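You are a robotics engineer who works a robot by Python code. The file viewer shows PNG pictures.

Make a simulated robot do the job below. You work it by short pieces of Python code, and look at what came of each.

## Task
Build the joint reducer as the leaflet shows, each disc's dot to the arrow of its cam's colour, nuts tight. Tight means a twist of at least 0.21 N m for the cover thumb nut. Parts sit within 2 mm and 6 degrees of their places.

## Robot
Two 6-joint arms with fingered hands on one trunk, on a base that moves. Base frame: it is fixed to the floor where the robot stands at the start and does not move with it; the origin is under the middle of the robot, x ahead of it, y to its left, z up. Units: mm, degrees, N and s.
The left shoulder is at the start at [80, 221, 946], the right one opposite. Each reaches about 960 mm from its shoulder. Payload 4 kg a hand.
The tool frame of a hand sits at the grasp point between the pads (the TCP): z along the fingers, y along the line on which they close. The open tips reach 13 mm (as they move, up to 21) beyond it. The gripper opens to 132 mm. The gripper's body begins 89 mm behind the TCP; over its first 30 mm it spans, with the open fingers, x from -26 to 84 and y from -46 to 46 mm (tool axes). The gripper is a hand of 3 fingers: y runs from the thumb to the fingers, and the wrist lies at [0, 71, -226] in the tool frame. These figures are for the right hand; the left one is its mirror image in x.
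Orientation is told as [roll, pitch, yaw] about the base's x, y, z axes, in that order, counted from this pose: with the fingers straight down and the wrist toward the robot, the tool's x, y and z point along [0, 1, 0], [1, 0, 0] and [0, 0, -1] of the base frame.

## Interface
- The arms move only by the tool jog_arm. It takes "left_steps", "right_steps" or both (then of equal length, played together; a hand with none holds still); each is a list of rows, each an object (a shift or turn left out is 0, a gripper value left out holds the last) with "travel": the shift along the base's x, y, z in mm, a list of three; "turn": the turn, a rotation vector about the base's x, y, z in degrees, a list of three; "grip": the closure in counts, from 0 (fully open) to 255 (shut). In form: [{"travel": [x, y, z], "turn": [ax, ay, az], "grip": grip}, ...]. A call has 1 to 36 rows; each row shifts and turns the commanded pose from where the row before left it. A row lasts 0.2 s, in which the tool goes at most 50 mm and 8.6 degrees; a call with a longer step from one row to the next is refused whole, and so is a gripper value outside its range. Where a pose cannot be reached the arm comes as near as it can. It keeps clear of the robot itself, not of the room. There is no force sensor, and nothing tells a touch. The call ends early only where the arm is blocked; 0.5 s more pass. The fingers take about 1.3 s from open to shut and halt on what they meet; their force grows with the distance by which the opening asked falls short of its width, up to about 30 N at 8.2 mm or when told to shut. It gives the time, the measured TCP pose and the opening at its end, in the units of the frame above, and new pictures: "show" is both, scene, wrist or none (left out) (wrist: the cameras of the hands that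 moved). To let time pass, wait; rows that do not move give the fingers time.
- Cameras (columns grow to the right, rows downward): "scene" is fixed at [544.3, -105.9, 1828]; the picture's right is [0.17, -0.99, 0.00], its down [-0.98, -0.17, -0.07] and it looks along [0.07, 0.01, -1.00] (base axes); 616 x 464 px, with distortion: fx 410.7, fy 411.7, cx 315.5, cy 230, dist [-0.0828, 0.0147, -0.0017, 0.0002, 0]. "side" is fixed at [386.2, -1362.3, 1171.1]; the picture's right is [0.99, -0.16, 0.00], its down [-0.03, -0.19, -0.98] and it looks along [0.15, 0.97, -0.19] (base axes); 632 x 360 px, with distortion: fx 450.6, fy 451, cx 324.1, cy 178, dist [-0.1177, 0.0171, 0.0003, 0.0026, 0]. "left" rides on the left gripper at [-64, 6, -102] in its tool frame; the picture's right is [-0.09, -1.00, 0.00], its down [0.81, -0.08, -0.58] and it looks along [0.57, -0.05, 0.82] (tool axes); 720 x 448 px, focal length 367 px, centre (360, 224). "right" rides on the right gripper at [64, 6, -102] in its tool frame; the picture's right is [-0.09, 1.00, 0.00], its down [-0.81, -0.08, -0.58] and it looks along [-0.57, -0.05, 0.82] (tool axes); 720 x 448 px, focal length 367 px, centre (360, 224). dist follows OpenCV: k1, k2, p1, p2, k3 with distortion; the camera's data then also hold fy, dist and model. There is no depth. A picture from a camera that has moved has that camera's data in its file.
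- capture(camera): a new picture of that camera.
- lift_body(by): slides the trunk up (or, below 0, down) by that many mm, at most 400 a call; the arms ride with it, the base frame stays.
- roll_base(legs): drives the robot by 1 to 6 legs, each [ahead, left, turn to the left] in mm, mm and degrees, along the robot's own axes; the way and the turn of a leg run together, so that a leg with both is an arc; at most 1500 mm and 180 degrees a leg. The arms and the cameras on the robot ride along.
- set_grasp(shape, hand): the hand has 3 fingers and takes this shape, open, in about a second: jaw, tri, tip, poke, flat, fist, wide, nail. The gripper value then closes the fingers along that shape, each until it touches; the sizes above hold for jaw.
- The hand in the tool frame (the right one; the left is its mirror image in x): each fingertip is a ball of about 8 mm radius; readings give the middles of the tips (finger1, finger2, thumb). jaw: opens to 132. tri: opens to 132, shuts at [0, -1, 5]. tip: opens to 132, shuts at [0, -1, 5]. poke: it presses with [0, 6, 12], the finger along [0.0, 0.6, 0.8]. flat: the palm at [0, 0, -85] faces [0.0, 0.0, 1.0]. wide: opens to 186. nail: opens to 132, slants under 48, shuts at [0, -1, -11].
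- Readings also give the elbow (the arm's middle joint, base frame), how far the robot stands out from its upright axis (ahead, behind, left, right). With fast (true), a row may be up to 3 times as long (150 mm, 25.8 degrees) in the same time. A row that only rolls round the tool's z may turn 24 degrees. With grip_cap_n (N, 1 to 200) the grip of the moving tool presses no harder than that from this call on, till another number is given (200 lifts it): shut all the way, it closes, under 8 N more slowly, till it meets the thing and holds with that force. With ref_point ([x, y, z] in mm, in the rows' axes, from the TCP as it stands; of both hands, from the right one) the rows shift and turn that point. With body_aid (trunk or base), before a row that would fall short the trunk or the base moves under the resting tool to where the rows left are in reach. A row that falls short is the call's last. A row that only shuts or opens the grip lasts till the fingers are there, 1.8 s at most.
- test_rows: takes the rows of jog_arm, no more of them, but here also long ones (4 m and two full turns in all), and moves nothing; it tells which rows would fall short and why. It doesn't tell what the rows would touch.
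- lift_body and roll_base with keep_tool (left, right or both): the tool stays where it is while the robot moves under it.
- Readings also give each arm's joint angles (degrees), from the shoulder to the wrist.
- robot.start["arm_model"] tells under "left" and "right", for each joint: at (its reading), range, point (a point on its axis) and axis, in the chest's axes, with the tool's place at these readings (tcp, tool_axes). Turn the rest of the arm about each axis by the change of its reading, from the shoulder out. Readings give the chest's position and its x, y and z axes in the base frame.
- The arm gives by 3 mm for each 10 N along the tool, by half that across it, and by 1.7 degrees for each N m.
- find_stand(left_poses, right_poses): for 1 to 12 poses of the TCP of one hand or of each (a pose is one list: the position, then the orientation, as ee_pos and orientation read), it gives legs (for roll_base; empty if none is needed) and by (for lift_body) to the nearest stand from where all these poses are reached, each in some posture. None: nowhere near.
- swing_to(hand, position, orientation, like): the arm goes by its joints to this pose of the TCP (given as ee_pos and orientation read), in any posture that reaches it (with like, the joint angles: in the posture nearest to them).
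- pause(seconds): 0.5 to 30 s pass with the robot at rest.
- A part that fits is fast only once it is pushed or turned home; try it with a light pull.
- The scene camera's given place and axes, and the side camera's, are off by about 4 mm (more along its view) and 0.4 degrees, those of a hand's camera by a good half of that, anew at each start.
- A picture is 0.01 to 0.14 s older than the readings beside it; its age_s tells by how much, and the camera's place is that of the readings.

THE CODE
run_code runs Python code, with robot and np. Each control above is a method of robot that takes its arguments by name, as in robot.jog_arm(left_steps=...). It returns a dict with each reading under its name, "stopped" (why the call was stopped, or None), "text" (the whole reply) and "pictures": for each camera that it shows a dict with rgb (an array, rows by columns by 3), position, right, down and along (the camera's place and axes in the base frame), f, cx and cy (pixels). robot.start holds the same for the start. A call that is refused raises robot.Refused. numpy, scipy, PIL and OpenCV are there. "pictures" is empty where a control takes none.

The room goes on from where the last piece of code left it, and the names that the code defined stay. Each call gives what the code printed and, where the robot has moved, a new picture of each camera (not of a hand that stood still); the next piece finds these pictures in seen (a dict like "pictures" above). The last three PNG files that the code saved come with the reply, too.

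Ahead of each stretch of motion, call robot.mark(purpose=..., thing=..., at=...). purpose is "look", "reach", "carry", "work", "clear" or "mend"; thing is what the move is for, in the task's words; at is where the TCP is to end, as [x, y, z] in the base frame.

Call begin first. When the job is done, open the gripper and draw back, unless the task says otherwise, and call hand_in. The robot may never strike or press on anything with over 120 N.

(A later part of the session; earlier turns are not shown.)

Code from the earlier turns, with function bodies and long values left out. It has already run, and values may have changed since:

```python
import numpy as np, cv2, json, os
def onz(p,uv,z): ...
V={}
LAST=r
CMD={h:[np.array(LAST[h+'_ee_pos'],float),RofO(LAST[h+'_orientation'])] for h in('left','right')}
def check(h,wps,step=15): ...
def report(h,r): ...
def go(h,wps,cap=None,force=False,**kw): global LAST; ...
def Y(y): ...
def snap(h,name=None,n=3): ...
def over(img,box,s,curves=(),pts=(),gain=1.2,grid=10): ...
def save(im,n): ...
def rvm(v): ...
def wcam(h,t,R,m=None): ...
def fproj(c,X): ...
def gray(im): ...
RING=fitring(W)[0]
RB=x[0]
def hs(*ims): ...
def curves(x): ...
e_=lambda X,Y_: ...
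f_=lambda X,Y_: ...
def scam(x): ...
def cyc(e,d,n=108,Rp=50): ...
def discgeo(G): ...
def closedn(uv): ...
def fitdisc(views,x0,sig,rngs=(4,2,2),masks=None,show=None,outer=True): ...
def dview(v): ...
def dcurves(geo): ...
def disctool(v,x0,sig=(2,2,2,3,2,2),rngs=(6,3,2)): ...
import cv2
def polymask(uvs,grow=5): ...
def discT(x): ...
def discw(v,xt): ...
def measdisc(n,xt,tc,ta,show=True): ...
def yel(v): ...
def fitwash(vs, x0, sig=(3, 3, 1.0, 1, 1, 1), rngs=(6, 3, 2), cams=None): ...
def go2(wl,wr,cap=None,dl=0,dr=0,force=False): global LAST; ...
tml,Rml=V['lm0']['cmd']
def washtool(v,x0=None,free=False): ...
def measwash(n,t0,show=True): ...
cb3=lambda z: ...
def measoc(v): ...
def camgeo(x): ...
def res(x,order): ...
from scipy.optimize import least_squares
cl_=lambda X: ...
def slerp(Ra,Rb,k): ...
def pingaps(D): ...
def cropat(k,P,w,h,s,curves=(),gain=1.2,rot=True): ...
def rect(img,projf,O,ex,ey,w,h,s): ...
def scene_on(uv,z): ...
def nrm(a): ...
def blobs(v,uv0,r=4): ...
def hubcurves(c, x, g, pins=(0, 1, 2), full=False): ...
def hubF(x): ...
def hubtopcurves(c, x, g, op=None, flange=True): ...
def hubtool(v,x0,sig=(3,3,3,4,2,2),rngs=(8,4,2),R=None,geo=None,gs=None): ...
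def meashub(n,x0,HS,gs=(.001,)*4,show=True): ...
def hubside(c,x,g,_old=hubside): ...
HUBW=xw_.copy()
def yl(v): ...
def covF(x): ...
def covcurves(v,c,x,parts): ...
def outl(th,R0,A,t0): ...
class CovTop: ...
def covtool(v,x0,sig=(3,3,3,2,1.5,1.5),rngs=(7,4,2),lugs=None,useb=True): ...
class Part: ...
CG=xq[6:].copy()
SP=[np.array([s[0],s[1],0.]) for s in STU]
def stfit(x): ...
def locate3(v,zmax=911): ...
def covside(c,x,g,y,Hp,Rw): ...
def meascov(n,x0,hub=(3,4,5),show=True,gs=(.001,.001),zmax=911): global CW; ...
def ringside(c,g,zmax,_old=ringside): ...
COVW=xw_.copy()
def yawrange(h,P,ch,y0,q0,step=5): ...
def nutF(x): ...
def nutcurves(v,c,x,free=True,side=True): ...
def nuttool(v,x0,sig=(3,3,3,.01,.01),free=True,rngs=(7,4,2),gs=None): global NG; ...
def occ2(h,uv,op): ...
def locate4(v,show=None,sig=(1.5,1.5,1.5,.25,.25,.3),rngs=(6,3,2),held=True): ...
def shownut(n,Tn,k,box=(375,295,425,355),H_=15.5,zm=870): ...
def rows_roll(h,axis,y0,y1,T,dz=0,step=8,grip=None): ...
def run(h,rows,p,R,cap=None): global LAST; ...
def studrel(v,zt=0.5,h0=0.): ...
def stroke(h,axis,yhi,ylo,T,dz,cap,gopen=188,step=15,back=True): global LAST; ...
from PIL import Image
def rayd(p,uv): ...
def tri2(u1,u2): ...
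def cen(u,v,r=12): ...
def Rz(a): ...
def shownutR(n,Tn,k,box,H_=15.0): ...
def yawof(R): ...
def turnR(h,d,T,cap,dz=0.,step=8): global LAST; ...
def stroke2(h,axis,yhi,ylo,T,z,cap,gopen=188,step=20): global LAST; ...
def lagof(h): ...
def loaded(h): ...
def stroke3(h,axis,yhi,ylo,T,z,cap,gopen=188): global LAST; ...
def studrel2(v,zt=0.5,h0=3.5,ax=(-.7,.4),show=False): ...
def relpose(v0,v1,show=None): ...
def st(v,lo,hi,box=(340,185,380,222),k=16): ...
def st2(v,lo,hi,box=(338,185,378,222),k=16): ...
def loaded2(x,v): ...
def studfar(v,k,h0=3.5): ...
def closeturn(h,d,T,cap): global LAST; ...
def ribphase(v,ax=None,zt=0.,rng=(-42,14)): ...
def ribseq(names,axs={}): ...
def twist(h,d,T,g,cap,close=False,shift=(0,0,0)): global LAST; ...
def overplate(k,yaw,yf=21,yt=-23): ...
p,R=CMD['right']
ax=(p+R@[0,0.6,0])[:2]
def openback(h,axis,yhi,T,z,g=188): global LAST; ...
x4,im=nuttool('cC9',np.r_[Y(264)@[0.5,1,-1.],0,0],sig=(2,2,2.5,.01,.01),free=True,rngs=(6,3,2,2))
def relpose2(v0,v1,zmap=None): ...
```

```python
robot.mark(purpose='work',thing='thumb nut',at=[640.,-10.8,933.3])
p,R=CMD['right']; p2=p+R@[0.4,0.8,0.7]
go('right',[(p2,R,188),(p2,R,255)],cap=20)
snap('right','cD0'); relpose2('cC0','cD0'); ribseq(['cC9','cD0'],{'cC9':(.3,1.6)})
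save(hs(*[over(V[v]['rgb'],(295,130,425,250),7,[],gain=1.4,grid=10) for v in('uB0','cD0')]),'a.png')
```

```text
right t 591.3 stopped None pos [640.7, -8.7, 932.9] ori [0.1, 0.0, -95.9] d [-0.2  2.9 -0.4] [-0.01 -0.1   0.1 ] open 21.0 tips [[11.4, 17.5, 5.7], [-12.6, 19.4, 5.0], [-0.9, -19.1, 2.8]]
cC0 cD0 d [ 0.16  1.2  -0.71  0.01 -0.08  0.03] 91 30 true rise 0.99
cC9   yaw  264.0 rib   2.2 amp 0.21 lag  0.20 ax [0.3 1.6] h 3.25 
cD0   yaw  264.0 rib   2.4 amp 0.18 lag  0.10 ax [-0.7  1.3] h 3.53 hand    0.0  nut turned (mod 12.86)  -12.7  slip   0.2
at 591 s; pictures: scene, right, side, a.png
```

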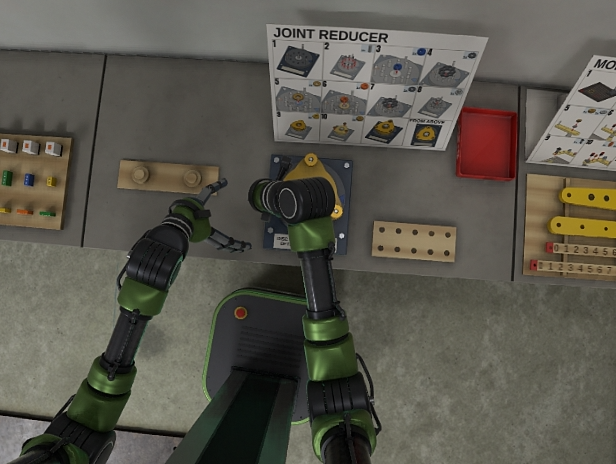

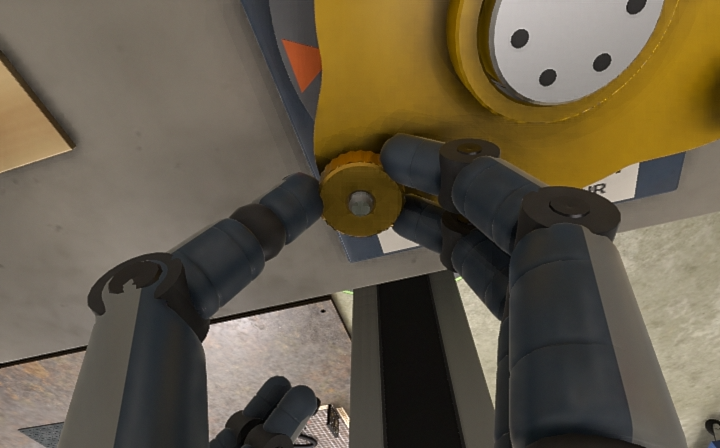

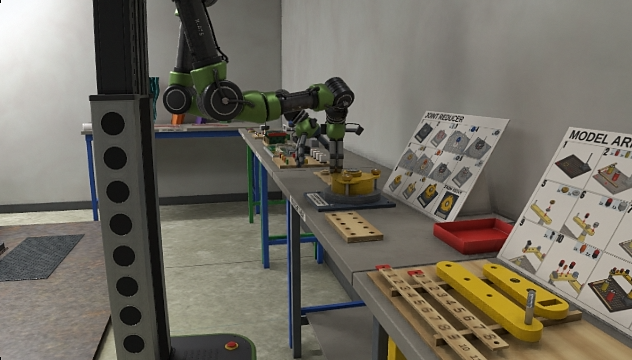

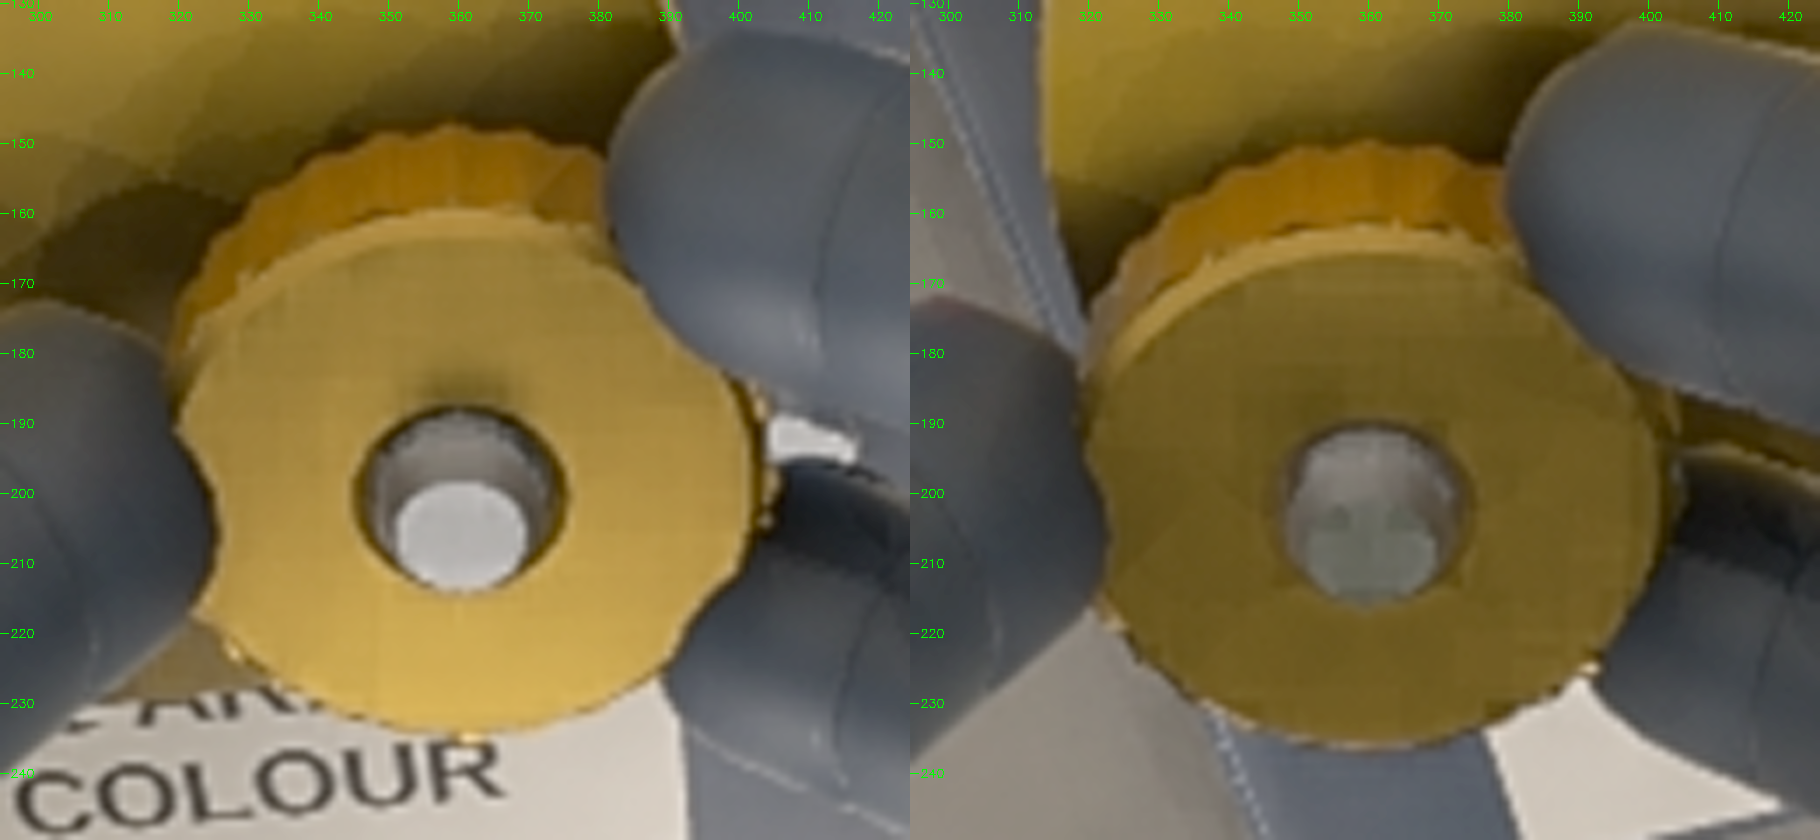

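```python
names=['cD0']
for j in range(5):
    twist('right',-9,(-0.3,0.9,0),255,20); v=f'cD{j+1}'; names.append(v); snap('right',v)
    psi,ph,am,lag,ax,hh_=ribphase(v); xr=relpose2('cD0' if j<1 else 'cC0' if j<2 else 'cC6',v); tp=np.array(LAST['right_fingertips'])
    if min(lag,xr[5])>.5 or (lag+xr[5])/2>.6 or ax[0]<-2.0 or tp[2,1]>-16.5 or abs(tp[0,1]-tp[1,1])>4: break
ribseq(names)
save(hs(*[over(V[v]['rgb'],(295,130,425,250),3.6,[],gain=1.4,grid=20) for v in names[-4:]]),'a.png')
```

```text
right t 592.3 stopped None pos [642.1, -10.0, 933.5] ori [-0.2, 0.1, -104.6] d [1.  1.6 0.2] [0.15 0.17 0.4 ] open 20.4 tips [[12.4, 16.3, 4.1], [-11.9, 17.2, 5.4], [-0.4, -18.2, 4.3]]
cD0 cD1 d [ 0.48 -0.87 -0.09  0.03  0.12  0.47] 104 32 true rise -0.09
right t 593.3 stopped None pos [642.2, -10.5, 933.5] ori [-0.1, 0.0, -113.4] d [1.  1.2 0.2] [0.04 0.09 0.6 ] open 20.3 tips [[11.9, 16.1, 4.6], [-12.1, 19.2, 5.2], [-0.4, -18.2, 4.3]]
cC0 cD2 d [ 1.23  0.07 -0.85 -0.02  0.01  0.87] 96 26 true rise 0.85
cD0   yaw  264.0 rib   2.4 amp 0.18 lag  0.10 ax [-0.7  1.3] h 3.53 
cD1   yaw  255.0 rib   1.7 amp 0.18 lag  0.40 ax [-1.3  0.7] h 3.50 hand   -9.0  nut turned (mod 12.86)   -0.7  slip   8.3
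cD2   yaw  246.0 rib   9.3 amp 0.16 lag  0.60 ax [-2.   0.8] h 3.62 hand   -9.0  nut turned (mod 12.86)   -5.2  slip   3.8
at 593 s; pictures: scene, right, side, a.png
```

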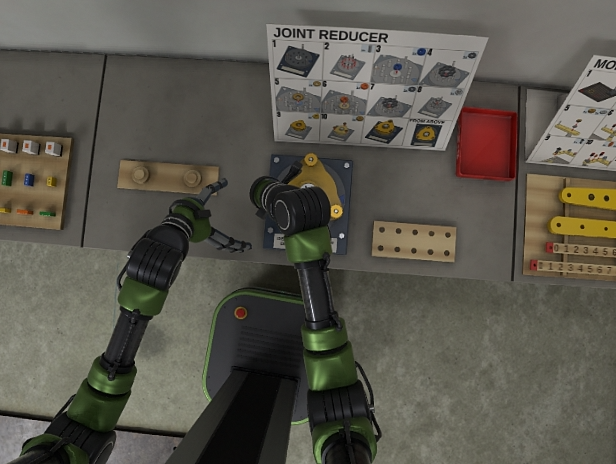

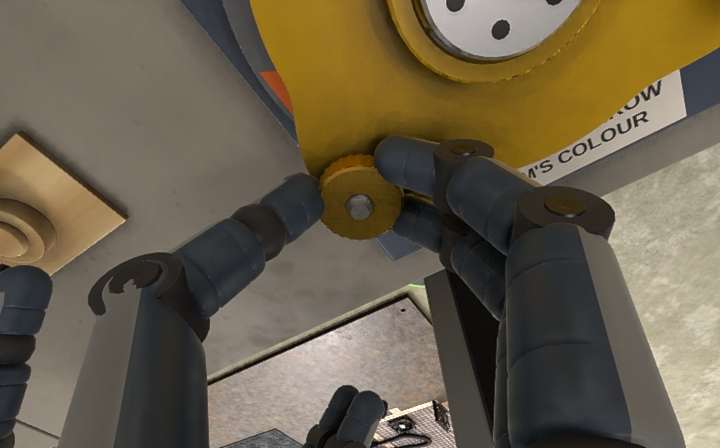

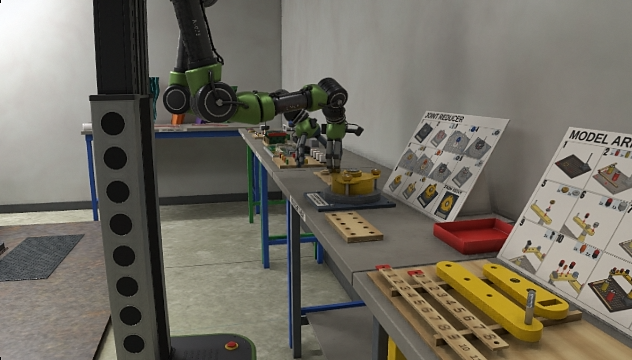

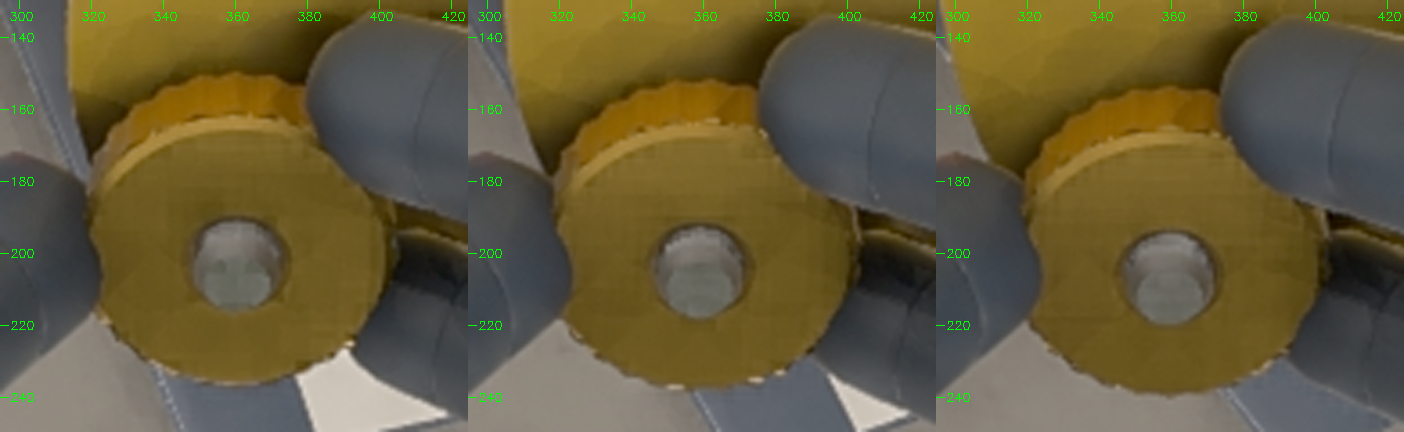

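```python
relpose2('cC6','cD2'); relpose('cC6','cD2')
a=robot.capture(camera='left')
```

```text
cC6 cD2 d [ 1.98  0.31 -0.54  0.07 -0.03  0.79] 117 30 true rise 0.36
cC6 cD2 d [2.52 0.56 0.11 0.16 0.83 0.25] 51 13
at 593 s; pictures: none, as the robot has not moved
```

```python
p,R=CMD['right']; pr=np.array([560.,-210.,1030.]); pl=np.array([560.,170.,1020.])
robot.mark(purpose='clear',thing='thumb nut',at=[float(a) for a in pr])
go('right',[(p,R,180)]); snap('right','cD3'); relpose2('cD3','cD2'); ribseq(['cD2','cD3'],{'cD2':(-2,.8)})
wr=[((p[0],p[1],962),R,180,14),((610,-90,1005),R,90),(pr,R,0)]; wl=[((590,115,975),Rml,0,25),(pl,Rml,0,25)]
print(check('right',wr),check('left',wl))
go2(wl,wr)
snap('right','end'); snap('left','endm')
s=robot.capture(camera='scene')['pictures']['scene']; sd_=robot.capture(camera='side')['pictures']['side']
Image.fromarray(s['rgb'][110:290,200:440]).resize((1440,1080),Image.LANCZOS).save('a.png')
Image.fromarray(sd_['rgb'][130:250,290:470]).resize((1440,960),Image.LANCZOS).save('b.png')
```

```text
right t 594.5 stopped None pos [642.0, -11.3, 932.3] ori [-0.1, 0.0, -114.0] d [ 0.8  0.4 -1. ] [0.04 0.09 0.  ] open 38.3 tips [[11.7, 27.4, 4.7], [-12.3, 27.1, 5.3], [0.0, -27.6, 3.4]]
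cD3 cD2 d [ 1.17 -0.12  0.02 -0.02 -0.04  0.83] 109 50 true rise 0.02
cD2   yaw  246.0 rib   9.3 amp 0.16 lag  0.60 ax [-2.   0.8] h 3.62 
cD3   yaw  246.0 rib  11.1 amp 0.18 lag  0.00 ax [-0.9  0.6] h 3.62 hand    0.0  nut turned (mod 12.86)  -11.1  slip   1.7
(np.float64(13.0), np.float64(0.0), array([  10.,   -6.,  123.,   40., -102.,  118.])) (np.float64(17.5), np.float64(0.0), array([   6.,  -24.,  129.,   10.,  -57., -147.]))
left t 597.5 stopped None pos [557.5, 172.3, 1021.9] ori [33.0, -0.1, -152.2] d [-2.5  2.3  1.9] [-0.05  0.09 -0.2 ] open 131.2 tips [[-11.4, 74.9, 5.8], [12.2, 73.5, 5.0], [-0.2, -75.1, 3.8]]
right t 597.5 stopped None pos [559.7, -209.3, 1028.4] ori [-0.1, 0.0, -114.0] d [-0.3  0.7 -1.6] [0.04 0.09 0.  ] open 132.2 tips [[12.1, 73.6, 6.2], [-12.2, 73.4, 4.5], [0.1, -75.0, 4.2]]
at 598 s; pictures: scene, right, left, side, a.png, b.png
```

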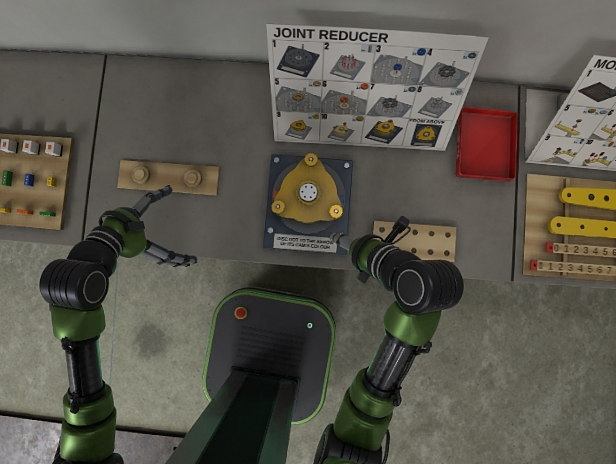

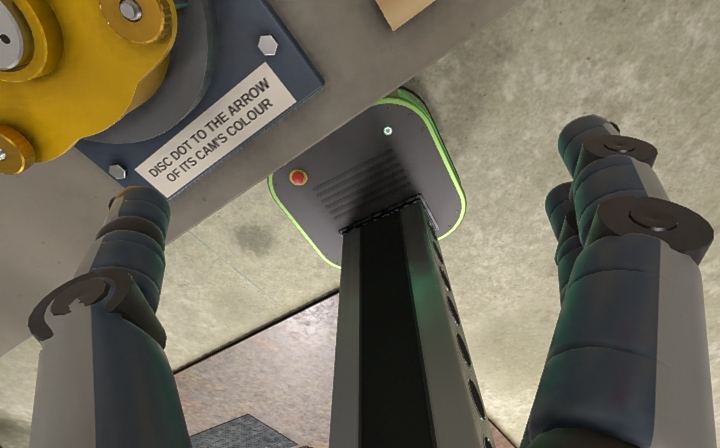

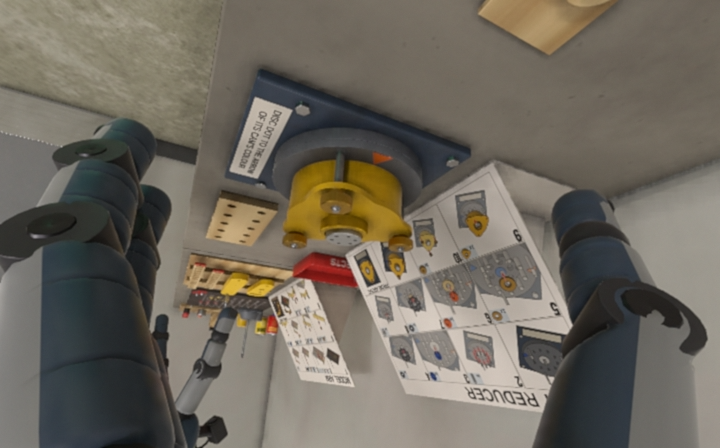

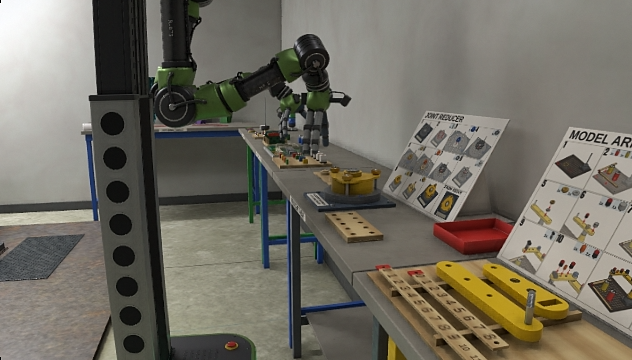

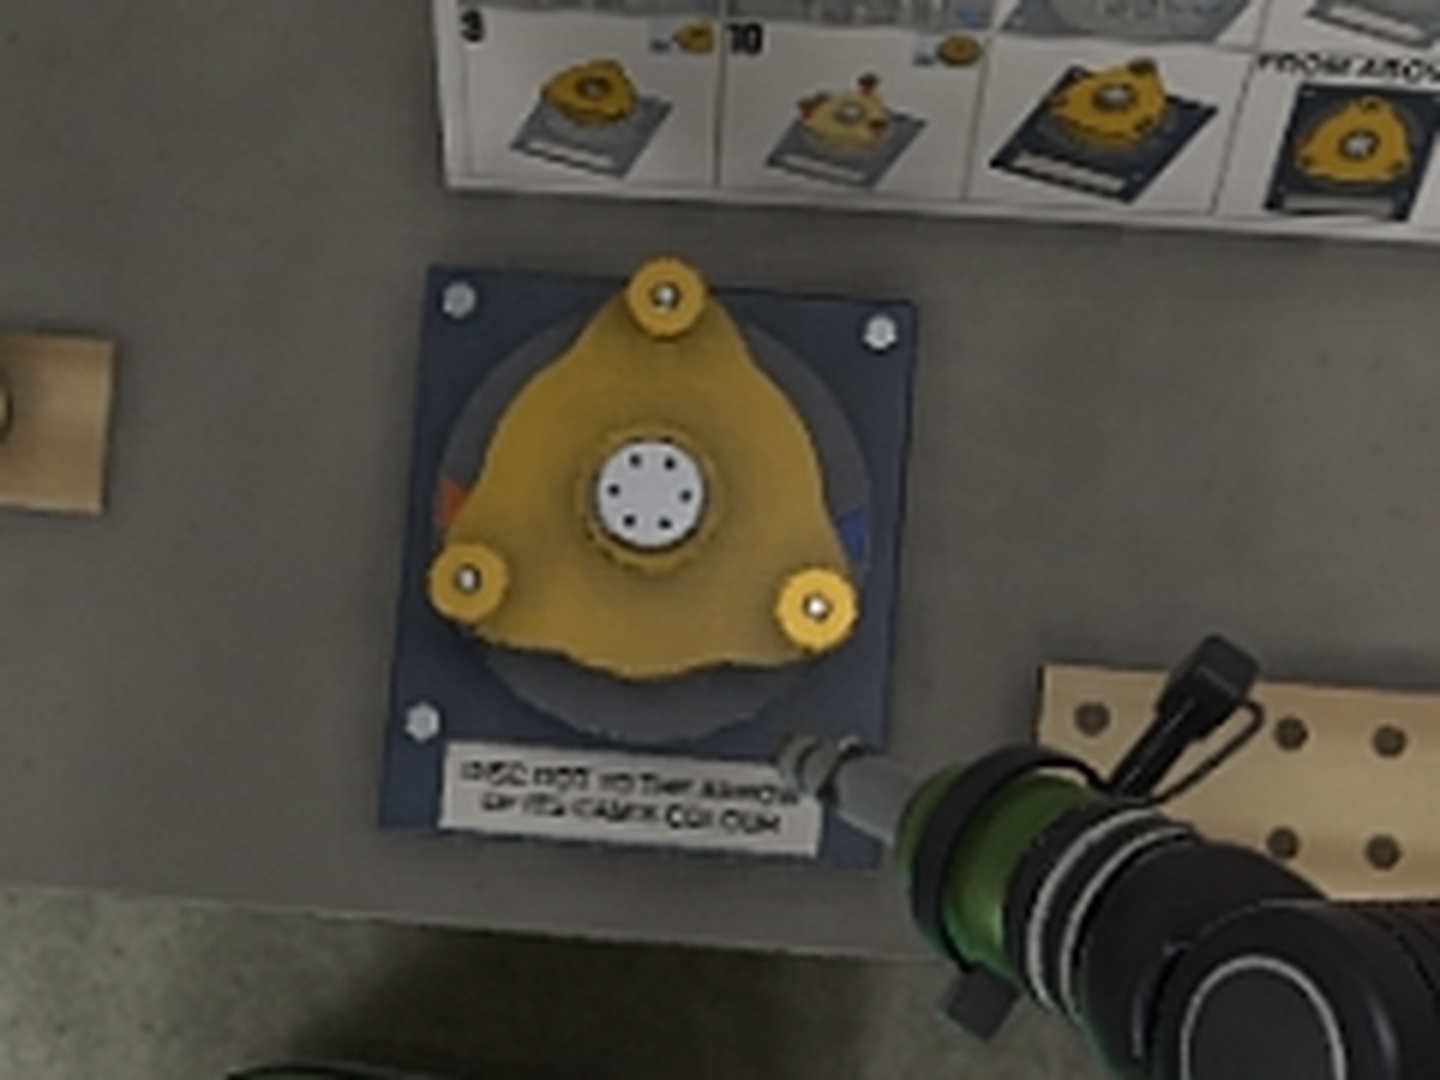

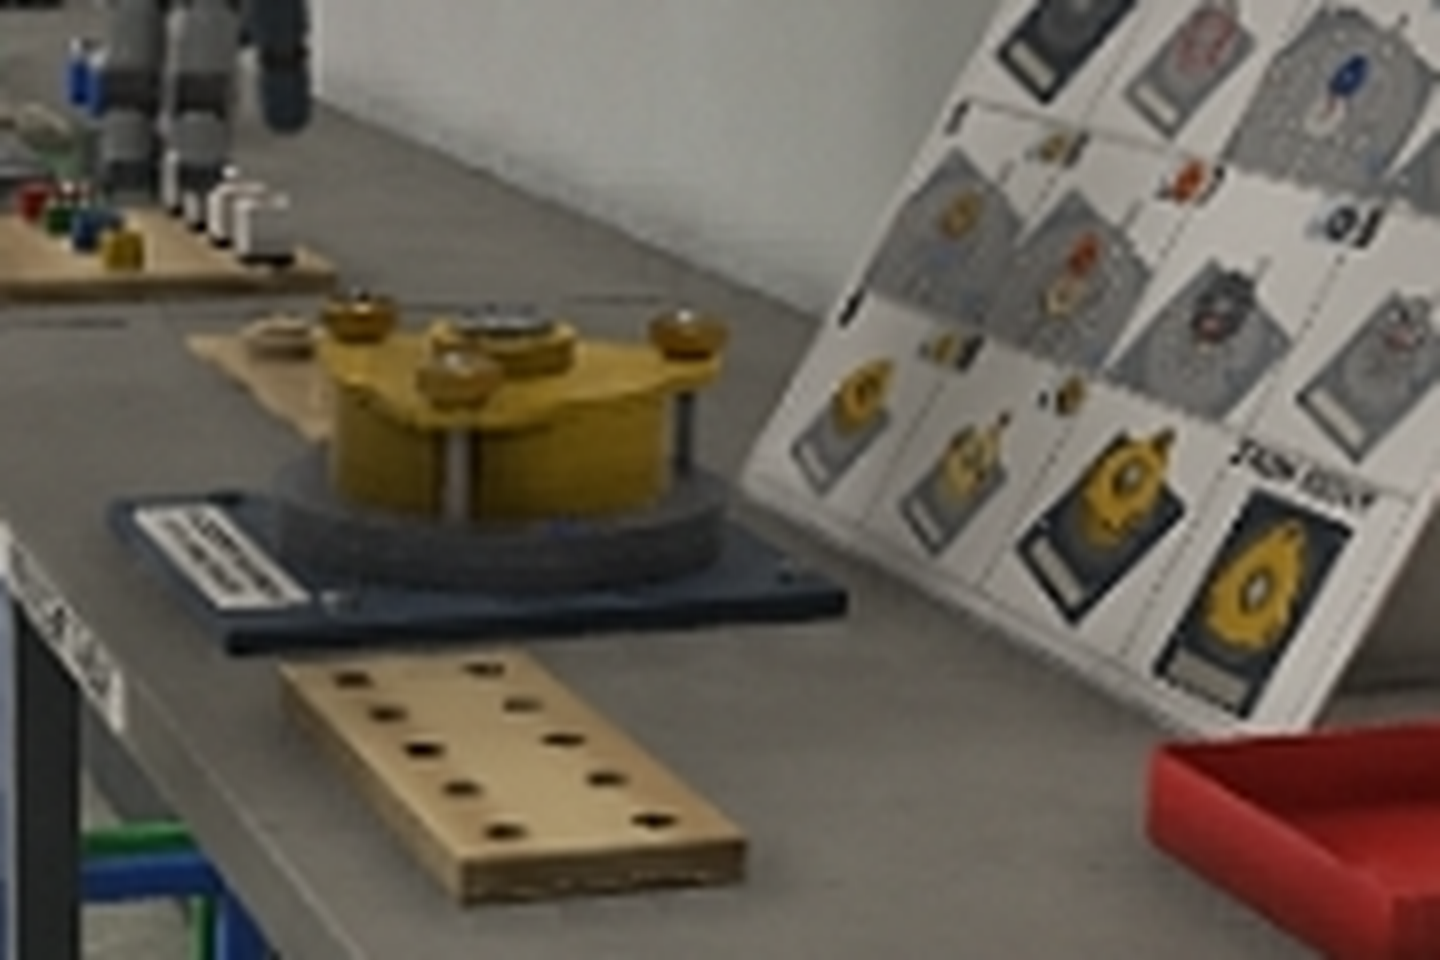

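```python
s0=robot.start['pictures']['scene']['rgb']
Image.fromarray(np.vstack([s0[:330],s['rgb'][:330]])).resize((1232,1320),Image.LANCZOS).save('a.png')
```

```text
at 598 s; pictures: a.png
```

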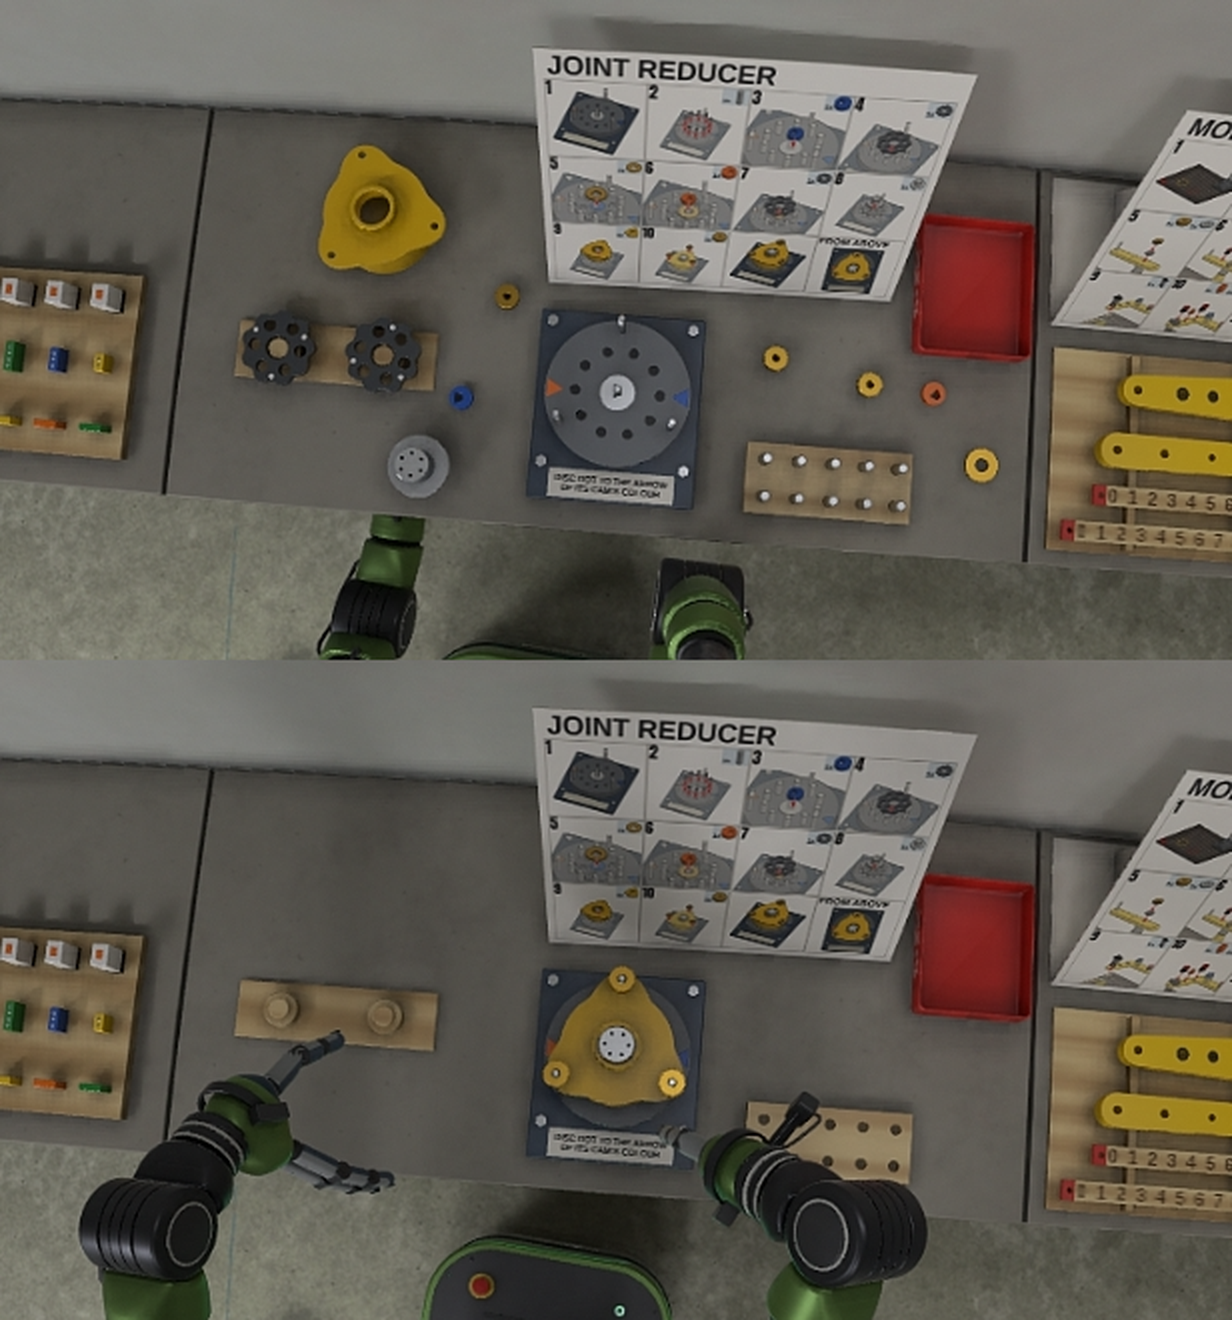

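Request:
hand_in()

```text
Handed in.
```

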